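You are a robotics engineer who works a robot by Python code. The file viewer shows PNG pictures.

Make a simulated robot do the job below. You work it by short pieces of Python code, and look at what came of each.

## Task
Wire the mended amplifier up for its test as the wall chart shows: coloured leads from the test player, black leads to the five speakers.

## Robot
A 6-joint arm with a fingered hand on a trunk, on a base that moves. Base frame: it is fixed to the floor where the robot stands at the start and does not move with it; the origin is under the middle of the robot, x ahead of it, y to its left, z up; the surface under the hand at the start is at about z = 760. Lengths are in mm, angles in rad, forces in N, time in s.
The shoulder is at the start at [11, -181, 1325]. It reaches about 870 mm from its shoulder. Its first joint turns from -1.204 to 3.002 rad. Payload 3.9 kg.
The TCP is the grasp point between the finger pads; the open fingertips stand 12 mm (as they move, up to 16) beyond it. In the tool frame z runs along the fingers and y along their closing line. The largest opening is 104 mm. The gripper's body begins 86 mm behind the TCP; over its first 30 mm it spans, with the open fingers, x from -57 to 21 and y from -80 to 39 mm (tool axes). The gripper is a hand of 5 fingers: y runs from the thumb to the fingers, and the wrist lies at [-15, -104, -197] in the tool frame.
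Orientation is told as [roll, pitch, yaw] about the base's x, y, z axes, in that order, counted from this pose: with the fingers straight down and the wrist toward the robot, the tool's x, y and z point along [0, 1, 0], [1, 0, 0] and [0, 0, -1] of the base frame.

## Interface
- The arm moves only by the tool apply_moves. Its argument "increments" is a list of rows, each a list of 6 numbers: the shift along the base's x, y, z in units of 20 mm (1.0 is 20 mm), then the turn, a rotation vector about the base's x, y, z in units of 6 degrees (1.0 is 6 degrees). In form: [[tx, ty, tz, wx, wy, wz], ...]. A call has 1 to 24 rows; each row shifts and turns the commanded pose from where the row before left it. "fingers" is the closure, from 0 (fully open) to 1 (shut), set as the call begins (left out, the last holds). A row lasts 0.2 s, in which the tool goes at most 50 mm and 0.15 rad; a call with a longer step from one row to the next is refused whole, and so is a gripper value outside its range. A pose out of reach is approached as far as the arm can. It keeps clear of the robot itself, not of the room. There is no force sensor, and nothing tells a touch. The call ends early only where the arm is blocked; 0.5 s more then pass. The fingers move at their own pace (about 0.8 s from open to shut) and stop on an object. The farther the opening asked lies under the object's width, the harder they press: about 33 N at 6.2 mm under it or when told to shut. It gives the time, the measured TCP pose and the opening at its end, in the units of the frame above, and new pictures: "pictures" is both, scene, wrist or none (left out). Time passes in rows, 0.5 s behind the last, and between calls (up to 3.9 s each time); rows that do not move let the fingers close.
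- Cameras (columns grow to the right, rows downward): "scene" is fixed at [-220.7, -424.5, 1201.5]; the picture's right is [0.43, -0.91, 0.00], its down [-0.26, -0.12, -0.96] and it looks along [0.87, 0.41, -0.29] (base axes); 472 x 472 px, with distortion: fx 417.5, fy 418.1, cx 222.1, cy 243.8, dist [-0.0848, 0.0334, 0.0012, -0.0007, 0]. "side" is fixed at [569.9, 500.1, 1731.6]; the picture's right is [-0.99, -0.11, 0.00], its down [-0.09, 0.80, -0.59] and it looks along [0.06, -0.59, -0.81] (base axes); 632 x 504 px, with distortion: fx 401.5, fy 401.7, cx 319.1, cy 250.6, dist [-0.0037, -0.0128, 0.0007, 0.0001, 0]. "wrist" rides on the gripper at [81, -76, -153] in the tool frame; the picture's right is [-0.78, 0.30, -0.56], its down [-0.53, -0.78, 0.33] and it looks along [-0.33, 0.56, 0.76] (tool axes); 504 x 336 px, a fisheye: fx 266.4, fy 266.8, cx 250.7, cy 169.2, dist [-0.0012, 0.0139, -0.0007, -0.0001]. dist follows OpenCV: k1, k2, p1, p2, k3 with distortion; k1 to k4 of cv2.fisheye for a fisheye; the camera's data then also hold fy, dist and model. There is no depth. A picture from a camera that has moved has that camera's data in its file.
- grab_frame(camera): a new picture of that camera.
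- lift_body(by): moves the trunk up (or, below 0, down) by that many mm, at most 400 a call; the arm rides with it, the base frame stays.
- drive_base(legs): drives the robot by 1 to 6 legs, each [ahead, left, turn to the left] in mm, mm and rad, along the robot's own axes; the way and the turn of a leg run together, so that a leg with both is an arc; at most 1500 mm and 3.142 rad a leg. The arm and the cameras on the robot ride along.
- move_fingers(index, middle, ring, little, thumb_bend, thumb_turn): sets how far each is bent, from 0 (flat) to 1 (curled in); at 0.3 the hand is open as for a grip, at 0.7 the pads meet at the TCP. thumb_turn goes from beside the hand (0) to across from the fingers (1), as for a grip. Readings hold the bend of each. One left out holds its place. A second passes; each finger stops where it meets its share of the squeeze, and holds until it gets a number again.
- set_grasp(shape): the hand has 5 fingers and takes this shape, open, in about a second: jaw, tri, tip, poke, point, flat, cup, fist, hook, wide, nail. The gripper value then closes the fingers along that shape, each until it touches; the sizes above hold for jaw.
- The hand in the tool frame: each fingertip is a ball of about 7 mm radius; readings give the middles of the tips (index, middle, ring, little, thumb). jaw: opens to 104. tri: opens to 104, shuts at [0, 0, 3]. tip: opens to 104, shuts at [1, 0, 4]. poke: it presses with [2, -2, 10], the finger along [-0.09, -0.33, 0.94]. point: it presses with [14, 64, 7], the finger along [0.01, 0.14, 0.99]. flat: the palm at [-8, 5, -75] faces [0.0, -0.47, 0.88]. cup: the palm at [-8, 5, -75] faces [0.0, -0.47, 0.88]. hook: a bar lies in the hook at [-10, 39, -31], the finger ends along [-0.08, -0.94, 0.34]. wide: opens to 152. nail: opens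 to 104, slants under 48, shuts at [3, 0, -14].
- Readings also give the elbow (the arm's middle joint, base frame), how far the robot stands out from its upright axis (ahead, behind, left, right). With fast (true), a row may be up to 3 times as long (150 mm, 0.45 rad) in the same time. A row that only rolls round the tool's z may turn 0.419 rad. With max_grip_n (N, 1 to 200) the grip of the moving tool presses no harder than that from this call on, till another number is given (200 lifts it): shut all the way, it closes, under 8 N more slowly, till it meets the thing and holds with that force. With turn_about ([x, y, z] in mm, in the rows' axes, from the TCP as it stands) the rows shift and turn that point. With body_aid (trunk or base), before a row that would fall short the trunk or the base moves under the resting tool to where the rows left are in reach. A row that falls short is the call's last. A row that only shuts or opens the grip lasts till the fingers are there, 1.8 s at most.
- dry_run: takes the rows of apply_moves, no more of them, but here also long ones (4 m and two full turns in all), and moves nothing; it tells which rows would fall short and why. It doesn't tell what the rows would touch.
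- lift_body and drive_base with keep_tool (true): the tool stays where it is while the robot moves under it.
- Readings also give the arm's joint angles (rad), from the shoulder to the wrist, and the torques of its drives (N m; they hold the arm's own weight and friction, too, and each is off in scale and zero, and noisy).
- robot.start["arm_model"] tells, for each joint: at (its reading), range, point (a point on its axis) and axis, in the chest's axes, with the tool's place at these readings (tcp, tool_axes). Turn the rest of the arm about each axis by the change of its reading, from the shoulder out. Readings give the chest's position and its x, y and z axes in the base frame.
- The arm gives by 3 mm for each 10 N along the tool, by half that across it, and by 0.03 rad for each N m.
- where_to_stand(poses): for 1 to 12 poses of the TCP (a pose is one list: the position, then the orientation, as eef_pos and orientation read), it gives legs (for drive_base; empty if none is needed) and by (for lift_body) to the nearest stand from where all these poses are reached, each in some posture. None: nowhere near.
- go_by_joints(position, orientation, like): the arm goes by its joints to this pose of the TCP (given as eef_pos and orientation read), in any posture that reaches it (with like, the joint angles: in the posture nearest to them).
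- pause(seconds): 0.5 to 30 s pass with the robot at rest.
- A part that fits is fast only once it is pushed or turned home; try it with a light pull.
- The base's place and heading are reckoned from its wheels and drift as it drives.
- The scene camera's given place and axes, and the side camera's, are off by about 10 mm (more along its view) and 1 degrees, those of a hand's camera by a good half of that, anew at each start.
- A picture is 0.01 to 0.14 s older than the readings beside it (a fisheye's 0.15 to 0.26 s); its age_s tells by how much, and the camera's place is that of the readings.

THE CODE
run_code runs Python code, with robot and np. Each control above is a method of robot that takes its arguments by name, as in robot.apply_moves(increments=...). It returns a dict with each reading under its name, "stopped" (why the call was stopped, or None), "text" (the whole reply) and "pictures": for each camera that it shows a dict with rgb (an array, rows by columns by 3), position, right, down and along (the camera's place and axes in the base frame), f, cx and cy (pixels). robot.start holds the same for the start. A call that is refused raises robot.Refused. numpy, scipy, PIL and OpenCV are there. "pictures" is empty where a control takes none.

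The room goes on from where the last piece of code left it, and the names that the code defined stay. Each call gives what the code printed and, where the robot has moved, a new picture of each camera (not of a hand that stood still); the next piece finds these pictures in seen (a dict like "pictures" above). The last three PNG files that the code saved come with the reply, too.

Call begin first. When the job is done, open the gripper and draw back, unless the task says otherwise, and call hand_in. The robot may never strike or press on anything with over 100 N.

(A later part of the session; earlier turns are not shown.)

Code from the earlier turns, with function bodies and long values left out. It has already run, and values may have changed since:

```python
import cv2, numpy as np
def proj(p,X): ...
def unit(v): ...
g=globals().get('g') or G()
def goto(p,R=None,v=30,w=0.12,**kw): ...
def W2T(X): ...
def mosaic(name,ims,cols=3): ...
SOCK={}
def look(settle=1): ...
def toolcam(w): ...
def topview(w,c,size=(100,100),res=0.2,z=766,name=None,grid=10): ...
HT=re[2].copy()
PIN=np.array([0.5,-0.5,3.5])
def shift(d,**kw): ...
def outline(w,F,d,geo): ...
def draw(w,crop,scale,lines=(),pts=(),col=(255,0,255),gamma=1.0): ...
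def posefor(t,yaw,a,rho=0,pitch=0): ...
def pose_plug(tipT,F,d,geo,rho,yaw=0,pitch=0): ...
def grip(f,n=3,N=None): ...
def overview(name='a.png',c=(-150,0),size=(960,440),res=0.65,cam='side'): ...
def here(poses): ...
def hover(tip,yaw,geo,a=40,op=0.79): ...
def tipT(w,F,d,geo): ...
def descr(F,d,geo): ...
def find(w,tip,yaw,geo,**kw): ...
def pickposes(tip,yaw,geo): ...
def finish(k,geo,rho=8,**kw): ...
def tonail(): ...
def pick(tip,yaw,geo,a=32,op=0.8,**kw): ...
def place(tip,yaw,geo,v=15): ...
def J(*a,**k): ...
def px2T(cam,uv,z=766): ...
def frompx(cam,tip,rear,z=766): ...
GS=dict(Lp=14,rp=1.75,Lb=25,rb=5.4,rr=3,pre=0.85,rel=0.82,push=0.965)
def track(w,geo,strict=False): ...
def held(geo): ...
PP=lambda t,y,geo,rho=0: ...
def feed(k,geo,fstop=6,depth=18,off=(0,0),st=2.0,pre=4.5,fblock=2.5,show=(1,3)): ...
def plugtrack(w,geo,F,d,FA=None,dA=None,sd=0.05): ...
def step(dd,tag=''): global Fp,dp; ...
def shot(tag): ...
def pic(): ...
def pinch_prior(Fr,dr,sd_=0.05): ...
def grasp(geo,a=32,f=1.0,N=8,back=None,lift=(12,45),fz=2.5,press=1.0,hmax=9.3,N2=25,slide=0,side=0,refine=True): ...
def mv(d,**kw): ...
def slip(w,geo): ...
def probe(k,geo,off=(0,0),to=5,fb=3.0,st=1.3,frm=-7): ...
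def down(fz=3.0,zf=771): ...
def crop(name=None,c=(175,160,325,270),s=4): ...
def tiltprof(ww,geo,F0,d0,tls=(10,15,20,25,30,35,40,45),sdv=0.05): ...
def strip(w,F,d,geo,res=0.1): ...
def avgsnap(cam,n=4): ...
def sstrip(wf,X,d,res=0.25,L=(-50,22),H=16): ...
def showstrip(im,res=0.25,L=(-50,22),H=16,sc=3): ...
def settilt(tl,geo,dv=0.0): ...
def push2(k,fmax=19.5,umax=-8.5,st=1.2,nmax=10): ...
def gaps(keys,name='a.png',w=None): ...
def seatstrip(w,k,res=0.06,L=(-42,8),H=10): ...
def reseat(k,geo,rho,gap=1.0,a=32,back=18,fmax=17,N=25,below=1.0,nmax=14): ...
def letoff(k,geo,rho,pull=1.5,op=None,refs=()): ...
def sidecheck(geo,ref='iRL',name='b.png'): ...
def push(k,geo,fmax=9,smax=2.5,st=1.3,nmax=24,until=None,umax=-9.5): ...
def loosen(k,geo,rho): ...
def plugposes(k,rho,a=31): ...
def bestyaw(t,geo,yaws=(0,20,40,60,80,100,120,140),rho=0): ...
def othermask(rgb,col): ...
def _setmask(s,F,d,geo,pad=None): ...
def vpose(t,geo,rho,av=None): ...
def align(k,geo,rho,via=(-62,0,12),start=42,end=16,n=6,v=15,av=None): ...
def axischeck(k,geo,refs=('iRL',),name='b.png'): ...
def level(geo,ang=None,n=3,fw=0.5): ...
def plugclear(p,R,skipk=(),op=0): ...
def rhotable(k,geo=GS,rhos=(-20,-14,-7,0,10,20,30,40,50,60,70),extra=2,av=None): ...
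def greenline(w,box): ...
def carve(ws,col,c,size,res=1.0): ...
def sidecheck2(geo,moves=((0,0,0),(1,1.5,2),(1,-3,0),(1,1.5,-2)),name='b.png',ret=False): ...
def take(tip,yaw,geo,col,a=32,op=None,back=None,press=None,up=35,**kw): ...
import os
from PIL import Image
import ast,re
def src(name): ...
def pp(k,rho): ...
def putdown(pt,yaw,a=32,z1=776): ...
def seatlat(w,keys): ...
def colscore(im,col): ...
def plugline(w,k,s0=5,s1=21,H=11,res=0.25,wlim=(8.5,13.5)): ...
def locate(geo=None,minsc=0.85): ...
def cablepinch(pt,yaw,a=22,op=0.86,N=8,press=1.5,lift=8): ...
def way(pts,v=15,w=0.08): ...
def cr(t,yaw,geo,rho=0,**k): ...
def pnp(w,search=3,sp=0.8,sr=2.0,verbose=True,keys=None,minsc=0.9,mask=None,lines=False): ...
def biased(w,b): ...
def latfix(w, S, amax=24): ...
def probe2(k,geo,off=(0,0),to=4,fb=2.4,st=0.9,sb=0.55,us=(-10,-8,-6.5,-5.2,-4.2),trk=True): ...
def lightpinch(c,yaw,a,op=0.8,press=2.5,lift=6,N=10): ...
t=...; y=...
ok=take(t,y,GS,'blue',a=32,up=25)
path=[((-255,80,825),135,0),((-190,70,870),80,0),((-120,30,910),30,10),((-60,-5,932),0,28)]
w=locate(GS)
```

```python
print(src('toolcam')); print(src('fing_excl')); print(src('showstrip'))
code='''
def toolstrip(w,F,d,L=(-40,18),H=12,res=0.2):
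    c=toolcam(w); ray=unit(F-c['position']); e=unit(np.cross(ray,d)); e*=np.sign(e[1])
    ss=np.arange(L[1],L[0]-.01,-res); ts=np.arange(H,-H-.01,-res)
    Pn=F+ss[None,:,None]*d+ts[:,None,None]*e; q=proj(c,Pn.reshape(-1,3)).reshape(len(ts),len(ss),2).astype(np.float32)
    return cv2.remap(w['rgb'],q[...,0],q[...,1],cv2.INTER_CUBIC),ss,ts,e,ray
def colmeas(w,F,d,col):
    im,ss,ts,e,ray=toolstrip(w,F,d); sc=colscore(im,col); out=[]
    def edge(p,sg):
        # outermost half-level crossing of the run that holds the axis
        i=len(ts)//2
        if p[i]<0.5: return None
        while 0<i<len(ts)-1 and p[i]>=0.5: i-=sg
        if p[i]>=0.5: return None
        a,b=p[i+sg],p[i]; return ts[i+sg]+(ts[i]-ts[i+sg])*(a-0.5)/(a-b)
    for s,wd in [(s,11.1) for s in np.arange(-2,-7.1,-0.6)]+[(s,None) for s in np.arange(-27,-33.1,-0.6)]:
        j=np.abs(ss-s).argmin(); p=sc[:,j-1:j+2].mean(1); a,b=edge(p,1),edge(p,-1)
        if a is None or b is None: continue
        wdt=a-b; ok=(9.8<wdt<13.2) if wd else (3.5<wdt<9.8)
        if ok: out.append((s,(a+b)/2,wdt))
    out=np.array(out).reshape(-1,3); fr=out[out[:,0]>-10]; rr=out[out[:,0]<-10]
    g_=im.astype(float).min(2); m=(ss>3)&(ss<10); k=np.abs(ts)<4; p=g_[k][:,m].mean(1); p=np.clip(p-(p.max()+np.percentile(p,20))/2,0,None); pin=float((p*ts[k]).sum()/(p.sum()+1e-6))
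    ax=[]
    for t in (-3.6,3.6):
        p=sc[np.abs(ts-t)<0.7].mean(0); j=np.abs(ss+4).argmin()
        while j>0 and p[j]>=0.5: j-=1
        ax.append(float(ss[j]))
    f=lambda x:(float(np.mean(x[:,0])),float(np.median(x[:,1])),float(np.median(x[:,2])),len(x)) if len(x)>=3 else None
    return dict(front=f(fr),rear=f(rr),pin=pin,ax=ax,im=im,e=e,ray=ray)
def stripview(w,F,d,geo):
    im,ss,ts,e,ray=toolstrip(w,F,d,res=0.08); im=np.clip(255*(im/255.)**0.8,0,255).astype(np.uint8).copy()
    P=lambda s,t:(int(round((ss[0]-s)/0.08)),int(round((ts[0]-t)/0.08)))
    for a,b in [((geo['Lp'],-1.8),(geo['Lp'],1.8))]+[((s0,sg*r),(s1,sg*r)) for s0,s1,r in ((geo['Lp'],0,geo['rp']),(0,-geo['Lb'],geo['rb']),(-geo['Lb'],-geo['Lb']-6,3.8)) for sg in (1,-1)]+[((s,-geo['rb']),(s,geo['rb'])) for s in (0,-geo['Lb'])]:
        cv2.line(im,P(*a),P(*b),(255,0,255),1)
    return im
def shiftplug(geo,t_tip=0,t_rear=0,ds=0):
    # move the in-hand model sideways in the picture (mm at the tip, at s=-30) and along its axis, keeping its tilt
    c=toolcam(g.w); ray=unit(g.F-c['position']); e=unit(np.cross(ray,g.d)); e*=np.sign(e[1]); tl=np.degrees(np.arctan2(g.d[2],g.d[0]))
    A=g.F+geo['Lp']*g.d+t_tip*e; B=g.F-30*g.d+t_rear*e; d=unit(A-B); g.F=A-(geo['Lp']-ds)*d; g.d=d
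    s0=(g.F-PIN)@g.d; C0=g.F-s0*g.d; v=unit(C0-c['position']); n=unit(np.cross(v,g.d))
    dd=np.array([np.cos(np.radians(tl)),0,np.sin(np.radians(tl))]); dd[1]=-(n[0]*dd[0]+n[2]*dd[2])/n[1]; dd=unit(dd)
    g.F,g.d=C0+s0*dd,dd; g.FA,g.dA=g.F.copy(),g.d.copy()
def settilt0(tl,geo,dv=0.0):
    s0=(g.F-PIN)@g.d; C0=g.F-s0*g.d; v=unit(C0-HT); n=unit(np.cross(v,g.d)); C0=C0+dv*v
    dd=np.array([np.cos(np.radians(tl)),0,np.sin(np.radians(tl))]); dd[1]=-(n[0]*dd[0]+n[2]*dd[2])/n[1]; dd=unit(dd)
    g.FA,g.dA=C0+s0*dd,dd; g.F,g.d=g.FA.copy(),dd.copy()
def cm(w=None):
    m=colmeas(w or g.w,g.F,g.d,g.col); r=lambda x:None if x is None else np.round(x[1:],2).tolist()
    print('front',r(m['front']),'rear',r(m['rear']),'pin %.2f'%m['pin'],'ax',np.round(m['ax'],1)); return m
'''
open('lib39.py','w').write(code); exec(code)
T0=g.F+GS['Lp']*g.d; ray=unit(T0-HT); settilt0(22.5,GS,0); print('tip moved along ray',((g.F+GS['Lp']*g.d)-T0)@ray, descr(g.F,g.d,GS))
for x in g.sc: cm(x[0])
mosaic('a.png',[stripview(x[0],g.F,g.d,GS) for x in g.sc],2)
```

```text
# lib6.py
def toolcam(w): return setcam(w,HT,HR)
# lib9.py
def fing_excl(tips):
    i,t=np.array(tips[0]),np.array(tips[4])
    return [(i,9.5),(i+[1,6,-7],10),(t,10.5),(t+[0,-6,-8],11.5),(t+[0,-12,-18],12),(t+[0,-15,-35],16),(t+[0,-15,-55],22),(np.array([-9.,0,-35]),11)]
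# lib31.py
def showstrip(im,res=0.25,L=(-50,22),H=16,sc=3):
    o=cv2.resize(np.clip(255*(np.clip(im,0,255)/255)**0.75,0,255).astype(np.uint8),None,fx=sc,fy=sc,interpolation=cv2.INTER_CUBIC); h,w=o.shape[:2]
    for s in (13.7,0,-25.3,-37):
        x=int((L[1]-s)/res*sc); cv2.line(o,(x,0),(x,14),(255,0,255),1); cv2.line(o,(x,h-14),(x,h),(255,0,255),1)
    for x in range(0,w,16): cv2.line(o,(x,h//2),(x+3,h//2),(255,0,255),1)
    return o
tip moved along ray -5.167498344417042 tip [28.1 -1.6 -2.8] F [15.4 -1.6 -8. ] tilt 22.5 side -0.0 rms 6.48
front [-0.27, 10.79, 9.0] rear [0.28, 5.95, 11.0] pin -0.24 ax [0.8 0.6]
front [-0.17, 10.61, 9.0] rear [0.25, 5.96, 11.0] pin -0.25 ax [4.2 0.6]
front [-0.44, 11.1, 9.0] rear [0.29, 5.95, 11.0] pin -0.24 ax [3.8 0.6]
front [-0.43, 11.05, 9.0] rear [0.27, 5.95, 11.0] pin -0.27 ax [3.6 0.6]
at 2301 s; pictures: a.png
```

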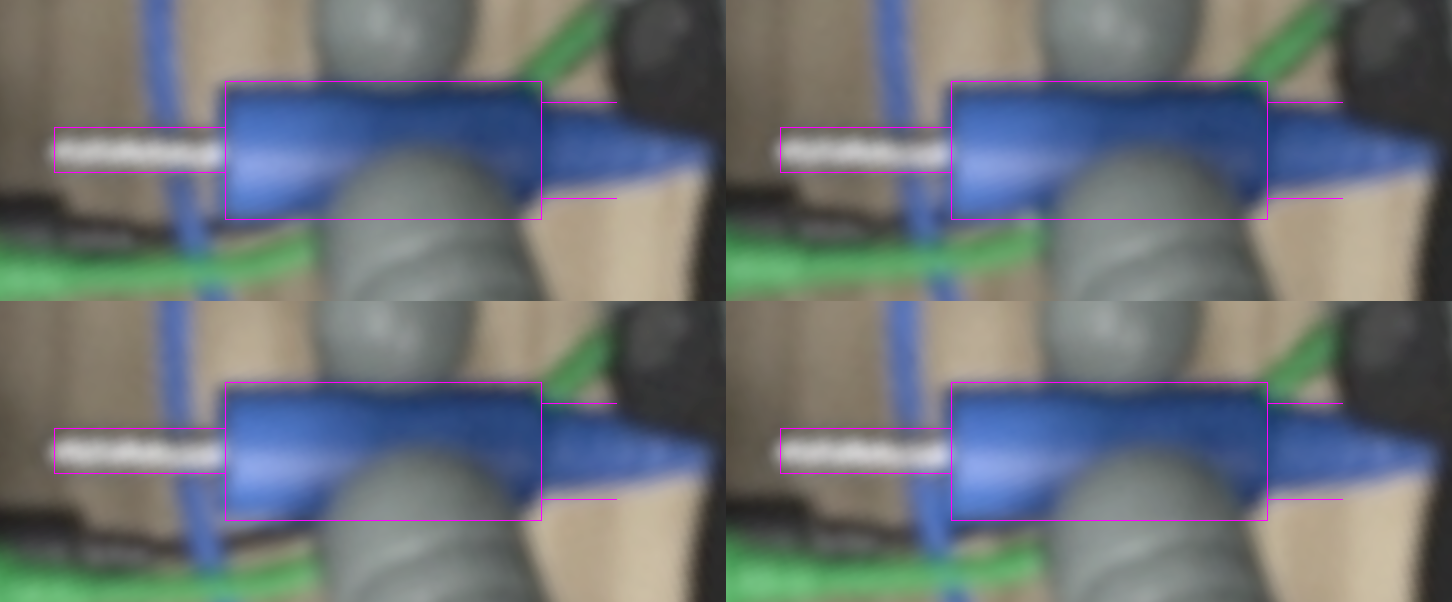

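```python
code='''
def trk2(w,geo,ft=0.4,quiet=False):
    # colour-based update: sideways shift at the pin, part of it put down to tilt
    m=colmeas(w,g.F,g.d,g.col); v=[m['pin']]+([m['front'][1]*1.5] if m['front'] and abs(m['front'][1]*1.5-m['pin'])<0.8 else [])
    t=float(np.mean(v)); ax=[a for a in m['ax'] if abs(a)<1.6]; ds=float(np.mean(ax)) if ax else 0.0
    if abs(t)>3.2: print('big shift',t)
    shiftplug(geo,t*1.0,-0.3*t,ds*0.7); g.rms=abs(t)
    if abs(t)>0.35 and ft:
        tl=np.degrees(np.arctan2(g.d[2],g.d[0]))-ft*np.degrees(t/28)/np.tan(np.radians(25.5)); settilt0(tl,geo)
    if not quiet: print('  trk t %.2f ds %.1f'%(t,ds),descr(g.F,g.d,geo),'open',g.r['opening'])
    return t
def standoff(k,geo,rho,u=-42,av=None,n=3,via=None):
    S=SOCK[k]; g.rho=rho
    if via is not None: J(*vpose(S+via,geo,rho,av),v=12,w=0.07)
    goto(*vpose(S+[u,0,0]-g.bias,geo,rho,av),v=10,w=0.06); B=[]; g.est=np.zeros(3); g.so=[]
    for i in range(n):
        if i: mv((2,0,0))
        w=locate(geo); trk2(g.w,geo); g.so.append(g.w); nb=W2T(w['p'])-W2T(g.w['p']); print('  rings',w['nr'],'bias',nb.round(1),'rel',(tipT(w,g.F,g.d,geo)-S).round(1),'lat',latfix(w,S))
        if w['nr']>=3: B.append(nb)
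    if B: g.bias=np.mean(B,0)
    g.est=tipT(w,g.F,g.d,geo)-S; print('bias',g.bias.round(2)); Image.fromarray(stripview(g.w,g.F,g.d,geo)).save('a.png')
'''
open('lib40.py','w').write(code); exec(code)
settilt0(22.5,GS,0.45); shiftplug(GS,-0.25,0,0.6); print(descr(g.F,g.d,GS)); cm(g.sc[-1][0])
rhotable('pRL',GS,rhos=(-18,-14,-10),av=26)
standoff('pRL',GS,-13,av=26,via=(-55,10,8))
tiltprof(g.w,GS,g.F,g.d)
```

```text
tip [28.4 -1.7 -2.1] F [15.7 -1.6 -7.4] tilt 22.5 side -0.4 rms 6.48
front [-0.32, 11.14, 9.0] rear [0.29, 6.07, 11.0] pin -0.03 ax [3.  0.2]
pRL -18:0.23/spk13/pC6 -14:0.25/pla21/pC4 -10:0.27/pla21/pC1
Traceback (most recent call last):
  File "code279", line 26, in <module>
    standoff('pRL',GS,-13,av=26,via=(-55,10,8))
    ~~~~~~~~^^^^^^^^^^^^^^^^^^^^^^^^^^^^^^^^^^^
TypeError: 'numpy.ndarray' object is not callable
at 2307 s; pictures: scene, wrist, side
```

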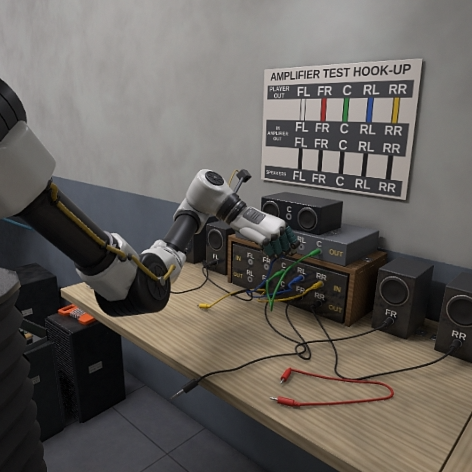

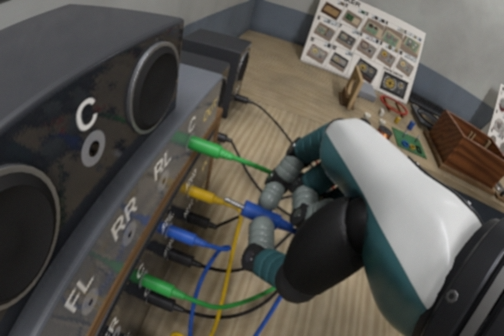

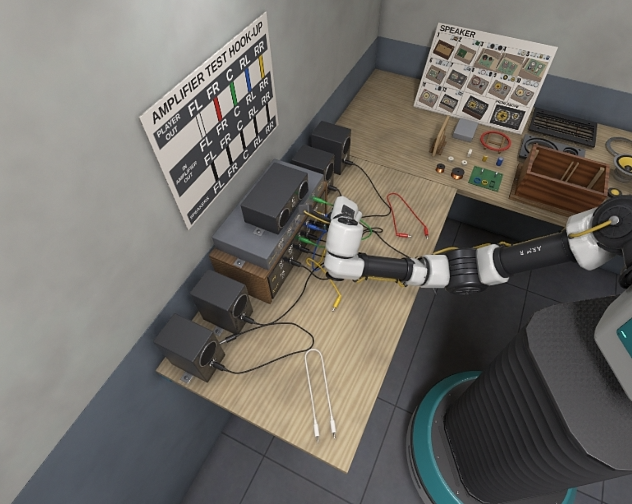

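```python
def restore():
    last={}
    for f in ['lib.py']+['lib%d.py'%i for i in range(2,80)]:
        if not os.path.exists(f): continue
        tx=open(f).read()
        for n in ast.parse(tx).body:
            if isinstance(n,ast.FunctionDef): last[n.name]=ast.get_source_segment(tx,n)
    for k,v in last.items():
        if not callable(globals().get(k)): print('restoring',k); exec(v,globals())
restore()
standoff('pRL',GS,-13,av=26)
tiltprof(g.w,GS,g.F,g.d)
```

```text
restoring ray
  trk t 1.85 ds 0.2 tip [29.2 -0.4 -3.7] F [16.3 -0.8 -8.2] tilt 19.3 side 1.6 rms 1.85 open 7.6
  rings 3 bias [0.7 0.  0.5] rel [-42.5  -2.7   2.5] lat (array([-0.  , -0.01,  0.01]), ['iRR', 'iRL', 'iC', 'pC'])
  trk t -0.14 ds 0.0 tip [29.2 -0.6 -3.7] F [16.3 -0.9 -8.2] tilt 19.3 side 1.3 rms 0.14 open 7.2
  rings 3 bias [-0.9  0.1 -0.1] rel [-40.6  -1.9   2.5] lat (array([-0.  ,  0.18, -0.14]), ['iRR', 'iRL', 'iC', 'pC'])
  trk t 0.88 ds 0.4 tip [29.7 -0.  -4.3] F [16.7 -0.5 -8.5] tilt 17.8 side 2.2 rms 0.88 open 6.9
  rings 3 bias [ 0.2 -0.  -0.7] rel [-38.5  -2.7   2.8] lat (array([-0.  , -0.06,  0.05]), ['iRR', 'iRL', 'iC', 'pC'])
bias [ 0.01  0.04 -0.13]
10:2.271(2.5) 15:2.149(4.0) 20:2.320(6.3) 25:2.516(8.4) 30:2.700(10.2) 35:2.957(12.8) 40:3.186(14.4) 45:3.403(15.5)
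at 2315 s; pictures: scene, wrist, side, a.png
```

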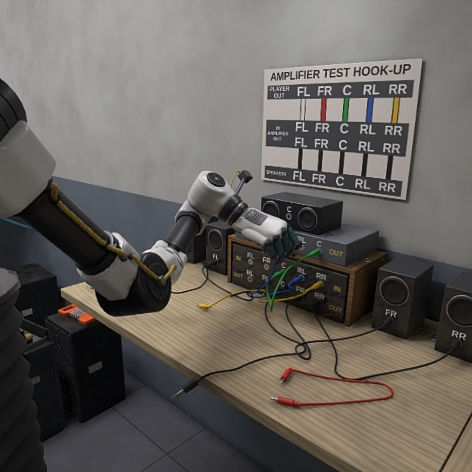

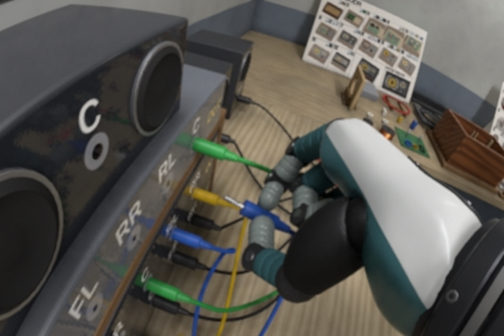

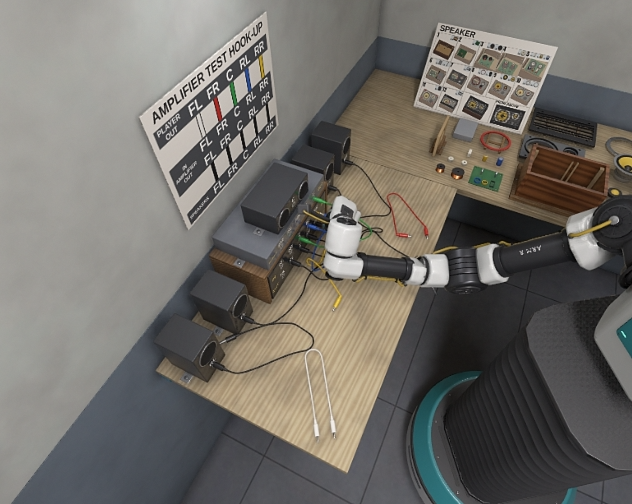

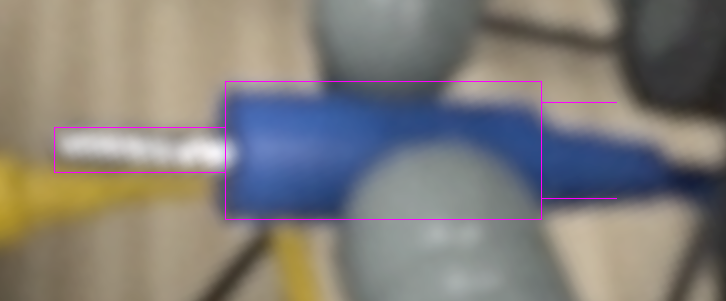

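```python
shift((-35,10,5),n=3)
way([((-150,25,895),35,26,0),((-205,55,840),90,24,0),((-255,62,800),145,20,0)])
putdown((-268,60),172,a=18)
shift((0,0,25),n=2)
J(*posefor((-230,90,860),110,28)); J(*posefor((-200,30,865),30,30)); w1=pnp(look())
Image.fromarray(draw(w1,(60,60,300,300),4,gamma=0.85)).save('a.png')
overview('b.png',c=(-170,20),size=(400,360),res=0.4)
```

```text
[-150   25  895] 6.9 | [-205   55  840] 7.0 | [-255   62  800] 7.0 | down at 8.8 [ 0.1 -1.   6.9]
pnp ['iFL', 'iFR', 'oRL', 'pFR', 'pFL', 'pRR', 'pRL'] {} rms 0.04 max 0.08 d(uvz) [-0.24  1.12  0.46] rot [0.5 1.9 0.6] sd [0.12 0.25 0.24]
at 2346 s; pictures: scene, wrist, side, a.png, b.png
```

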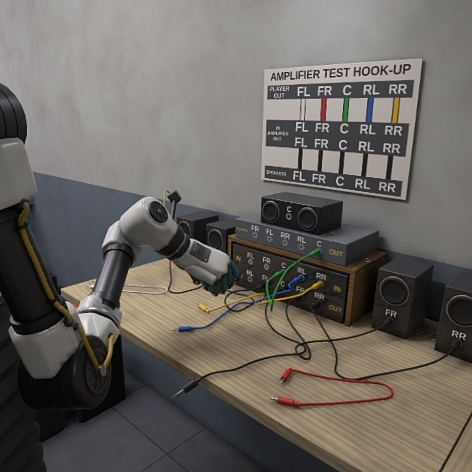

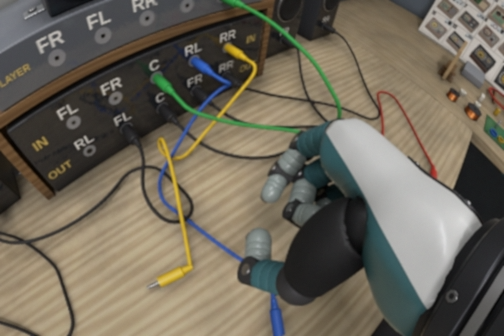

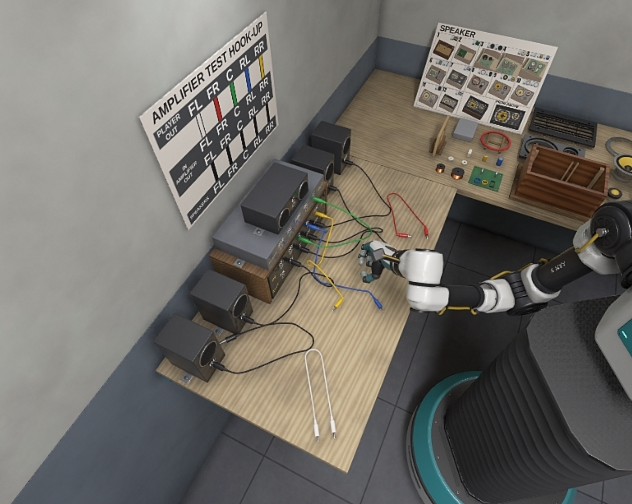

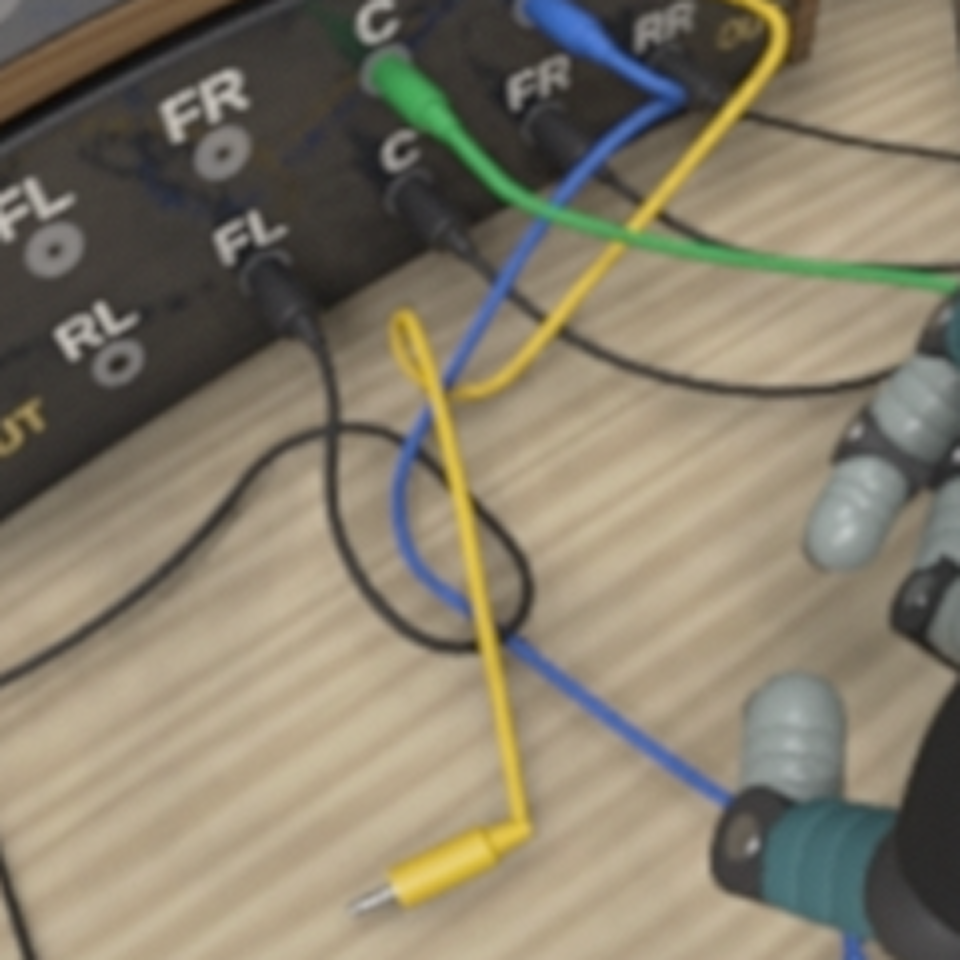

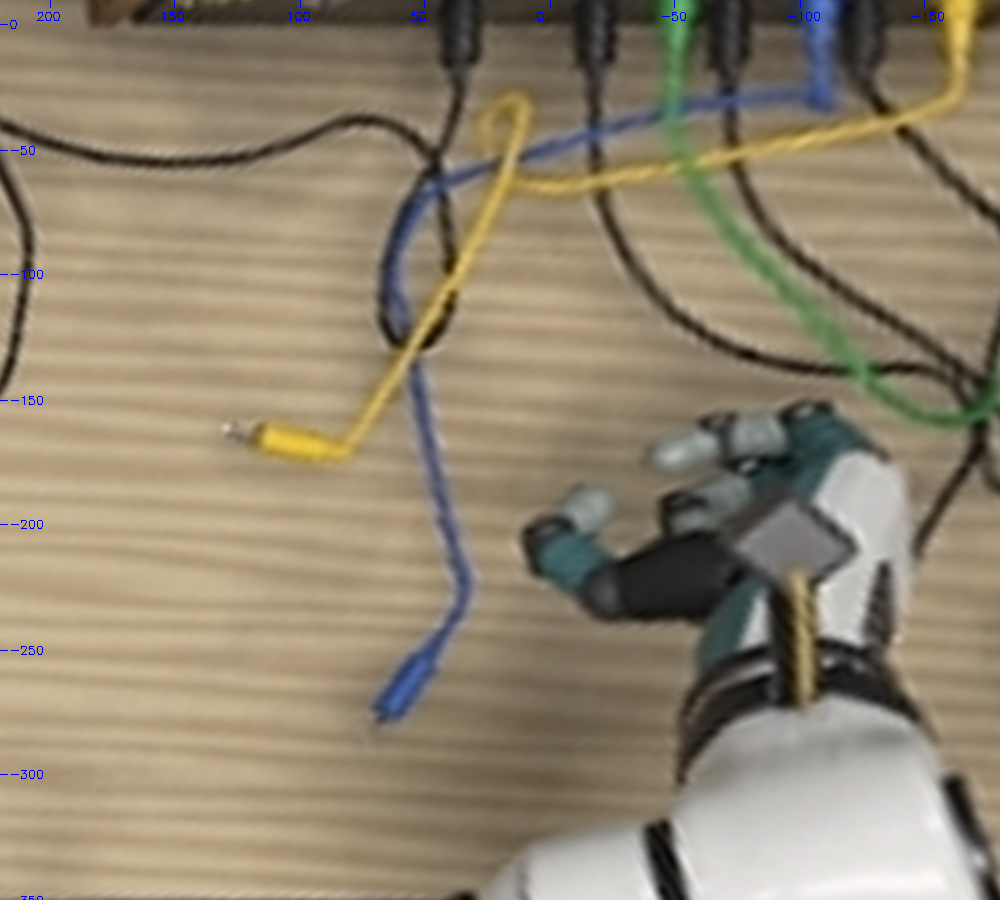

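```python
J(*posefor((-235,95,860),105,30))
g.col='blue'; w=hover((-283,72),150,GS,a=31,op=0.81); t,y=find(w,(-283,72),150,GS,rng_=20,dyaw=36); topview(w,(-240,50),(160,160),0.25,name='b.png',grid=20)
ok=take(t,y,GS,'blue',a=31,back=21.5,up=25); print(ok)
```

```text
coarse 0.49 [-288.3   73.2] 146.0 plug tip [-287.8   72.2] yaw 144.5 moved [ 0.5 -0.9] -1.5
coarse 0.44 plug tip [-286.4   72.2] yaw 144.5 moved [ 0.6 -2.1] 4.0
plug tip [-286.3   72.3] yaw 144.7 moved [0.1 0.1] 0.1
tilt 31 tips above table 8.1 rings 2 [-0.2 -1.8  5.8]
tips [3.8, 9.6, -15.0] [4.1, -11.5, -16.4]
table tip [29.7 -2.   3.7] F [18.  -1.8 -3.4] tilt 31.2 side -0.8 rms 1.68 grip at 18.4, axis below 3.3
lift  tip [29.5 -4.9  4.1] F [17.8 -3.8 -3. ] tilt 31.3 side -4.6 rms 1.49 tips [  2.6   9.3 -13.2] [  1.9 -11.8 -15. ]
opening 5.6 5.0 tip [29.5 -4.2  4.2] F [17.8 -3.4 -2.9] tilt 31.3 side -3.1 rms 1.62
True
at 2371 s; pictures: scene, wrist, side, b.png, a.png
```

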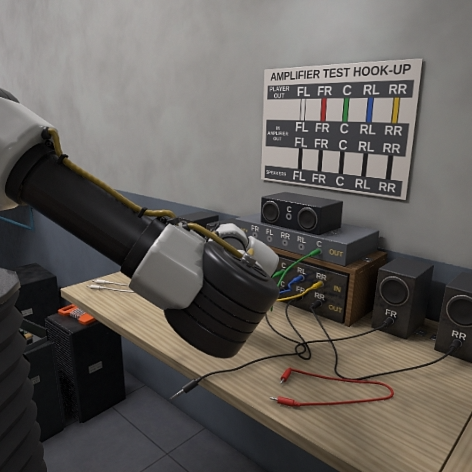

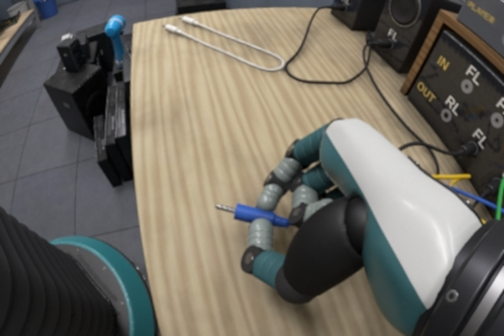

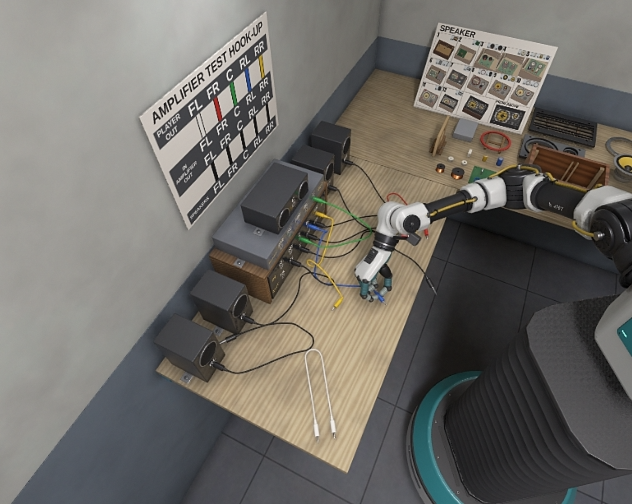

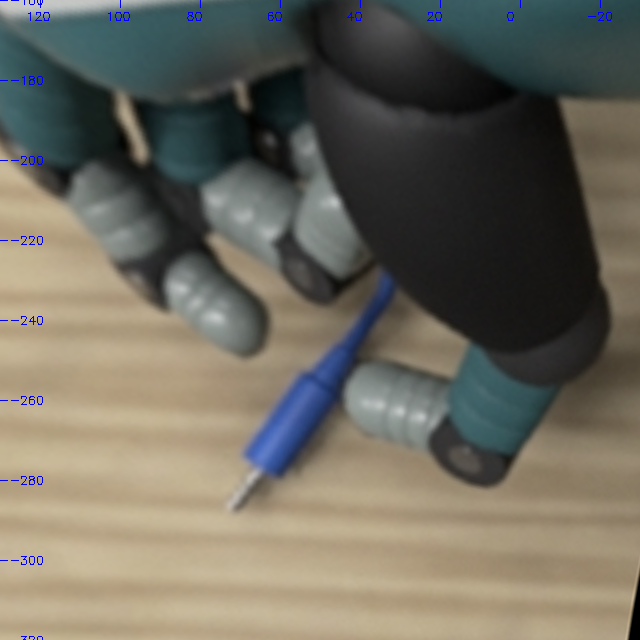

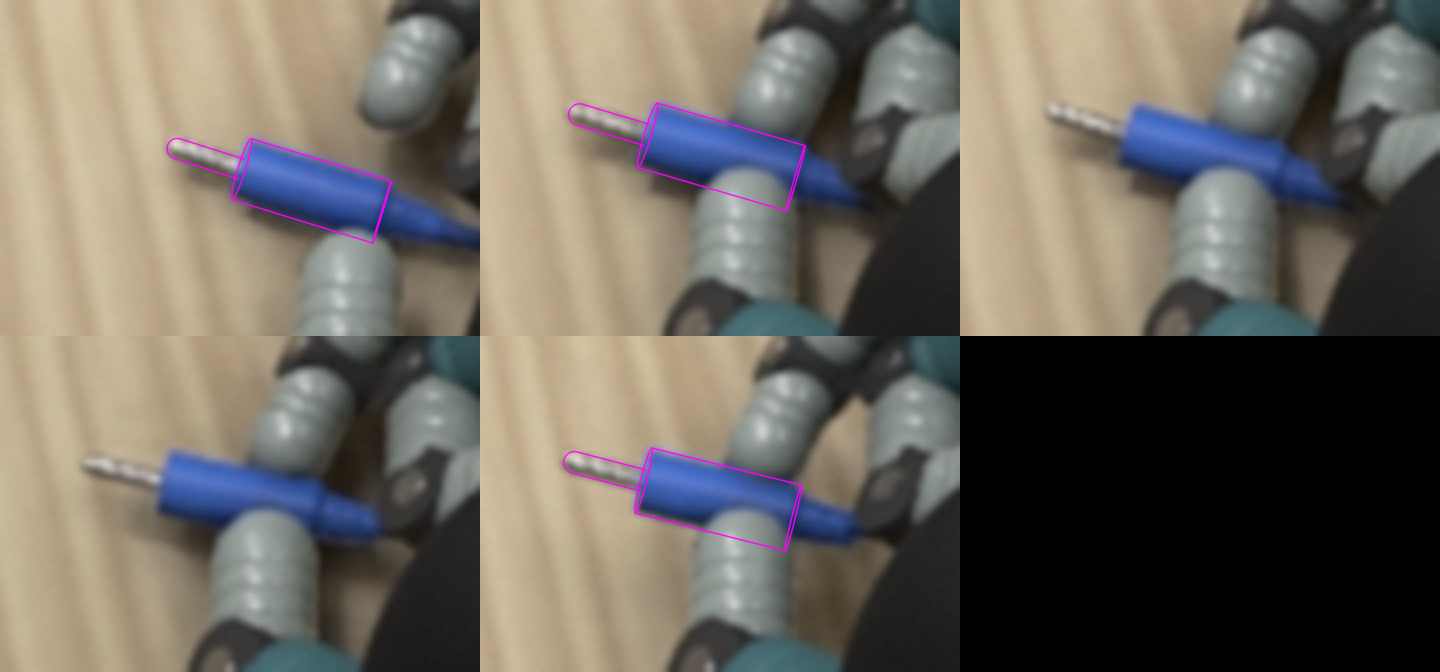

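```python
goto(*posefor((-268,55,778),178,28),v=8,w=0.07); down(); grip(0.9,2,8); grip(0.81,4,200); shift((0,0,25),n=3)
w=look(); t,y=find(w,(-300,56),176,GS,rng_=20,dyaw=40); topview(w,(-250,60),(160,160),0.25,name='b.png',grid=20)
ok=take(t,y,GS,'blue',a=32,back=22.5,up=25); print(ok)
```

```text
down at 8.3 [ 0.1 -0.5  3.1]
coarse 0.48 [-291.3   69.3] 152.0 plug tip [-289.    68.3] yaw 147.0 moved [ 2.2 -1. ] -5.0
coarse 0.45 plug tip [-288.9   67.8] yaw 147.7 moved [ 1.1 -1.5] 0.7
plug tip [-290.5   69.4] yaw 147.6 moved [-1.5  1.6] -0.0
tilt 32 tips above table 7.7 rings 2 [ 0.1 -1.2  3.7]
tips [4.1, 10.3, -15.3] [2.4, -10.1, -16.2]
table tip [32.5 -0.9  4. ] F [20.8 -1.1 -3.2] tilt 32.0 side 1.0 rms 1.86 grip at 21.5, axis below 1.3
lift  tip [32.3 -1.7  4.2] F [20.7 -1.6 -3.1] tilt 32.2 side -0.1 rms 1.52 tips [  4.1   9.4 -14.3] [  1.9  -9.7 -15.8]
opening 7.7 5.2 tip [32.4 -2.2  4.4] F [20.8 -2.  -2.9] tilt 32.3 side -0.8 rms 1.68
True
at 2398 s; pictures: scene, wrist, side, b.png, a.png
```

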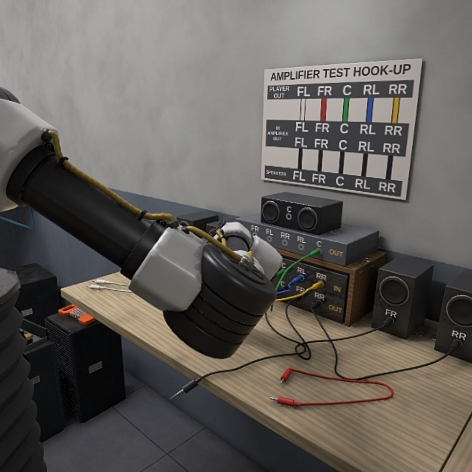

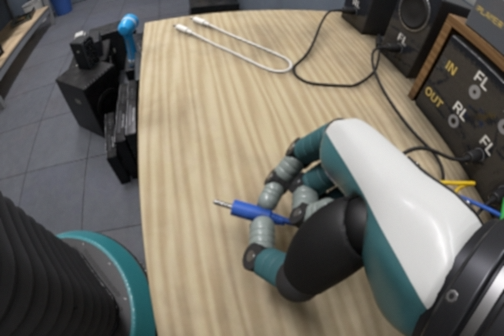

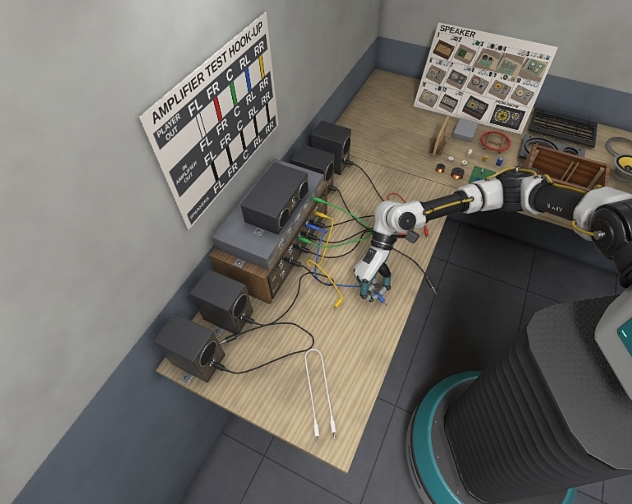

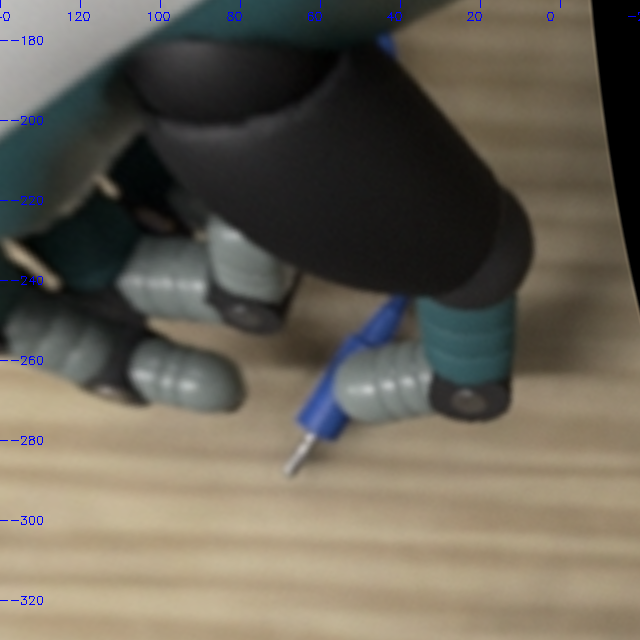

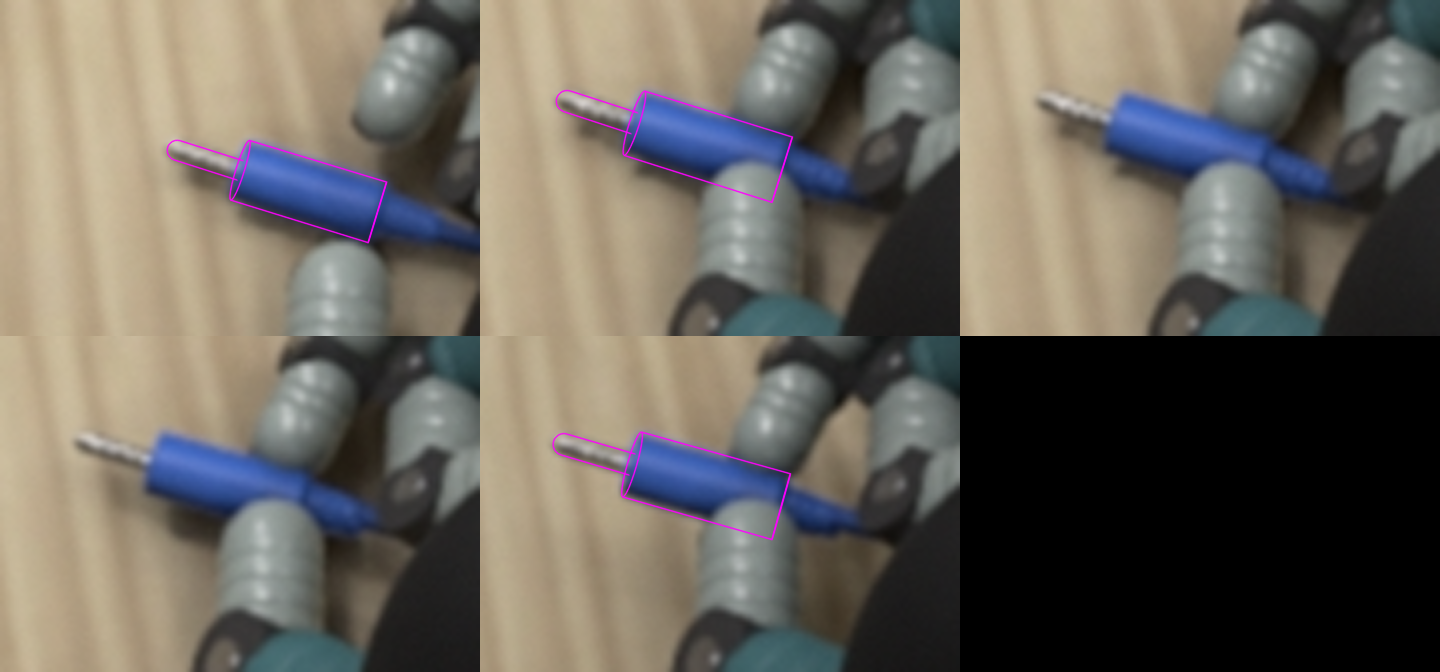

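```python
code='''
def cr2(t,yaw,geo,rho=0,v=18,w=0.1):
    J(*pose_plug(np.array(t,float),g.F,g.d,geo,rho,yaw),v=v,w=w); w_=look(0); trk2(w_,geo,ft=0); g.cims.append(stripview(w_,g.F,g.d,geo))
def sidecheck3(geo,moves=((0,0,0),(1,1.5,2),(-1,-1.5,-2)),name='b.png'):
    L=(-45,geo['Lp']+8); ims=[]; g.sc=[]; B=[]
    for m in moves:
        if any(m): mv(m)
        w=locate(geo); trk2(g.w,geo,ft=0,quiet=True); wf=avgsnap('side',2); g.sc.append((w,wf,g.F.copy(),g.d.copy()))
        X=w['p']+w['R']@g.F; d=w['R']@g.d; im,e2=sstrip(wf,X,d,L=L,H=12); ims.append(im)
    g.gain=-e2@unit(X-w['position']); print('t',g.r['time'],'side gain %.2f'%g.gain,'rings',[x[0]['nr'] for x in g.sc],descr(g.F,g.d,geo),'open',g.r['opening'],'bias',g.bias.round(1))
    m=np.mean(ims,0); s=m.sum(2,keepdims=True)+1; ch=m/s; ch=np.clip(128+(ch-np.median(ch.reshape(-1,3),0))*900,0,255)
    mosaic(name,[showstrip(m,L=L),showstrip(255*(ch/255)**(1/0.75),L=L)],1)
def applyside(geo,px_pin,px_sleeve,s_pin=8,s_sl=-32):
    # offsets above the dotted line in pixels (12 px a mm)
    a,b=px_pin/12/g.gain,px_sleeve/12/g.gain; sl=(a-b)/(s_pin-s_sl); tip=a+sl*(geo['Lp']-s_pin)
    T0=g.F+geo['Lp']*g.d; rv=unit(T0-HT); tl=np.degrees(np.arctan2(g.d[2],g.d[0]))-np.degrees(sl)*0.9
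    settilt0(tl,geo,0); got=-((g.F+geo['Lp']*g.d)-T0)@rv; settilt0(tl,geo,got-tip); print('tip toward camera %.1f dv %.1f'%(tip,got-tip),descr(g.F,g.d,geo))
'''
open('lib41.py','w').write(code); exec(code)
g.cims=[]; g.est=np.zeros(3)
for p,yw,r in [((-255,90,825),125,0),((-185,75,870),75,0),((-115,25,908),28,5),((-70,-22,925),0,28)]: cr2(p,yw,GS,r)
sidecheck3(GS); g.cims.append(stripview(g.w,g.F,g.d,GS)); mosaic('a.png',g.cims,2)
```

```text
trk t 1.42 ds 0.3 tip [32.5 -0.6  4.5] F [21.  -1.  -2.8] tilt 32.3 side 1.9 rms 1.42 open 5.4
  trk t -0.93 ds 0.1 tip [32.6 -1.6  4.6] F [21.1 -1.7 -2.7] tilt 32.3 side 0.1 rms 0.93 open 5.4
  trk t -0.05 ds 0.3 tip [32.8 -1.7  4.7] F [21.2 -1.7 -2.6] tilt 32.3 side 0.0 rms 0.05 open 5.4
  trk t -0.28 ds 0.2 tip [32.9 -2.   4.8] F [21.4 -1.9 -2.6] tilt 32.3 side -0.5 rms 0.28 open 5.4
t 2410.8 side gain 0.63 rings [8, 8, 8] tip [32.9 -2.2  4.7] F [21.4 -2.  -2.6] tilt 32.3 side -0.8 rms 0.04 open 5.4 bias [-0.  -0.5  0. ]
at 2411 s; pictures: scene, wrist, side, b.png, a.png
```

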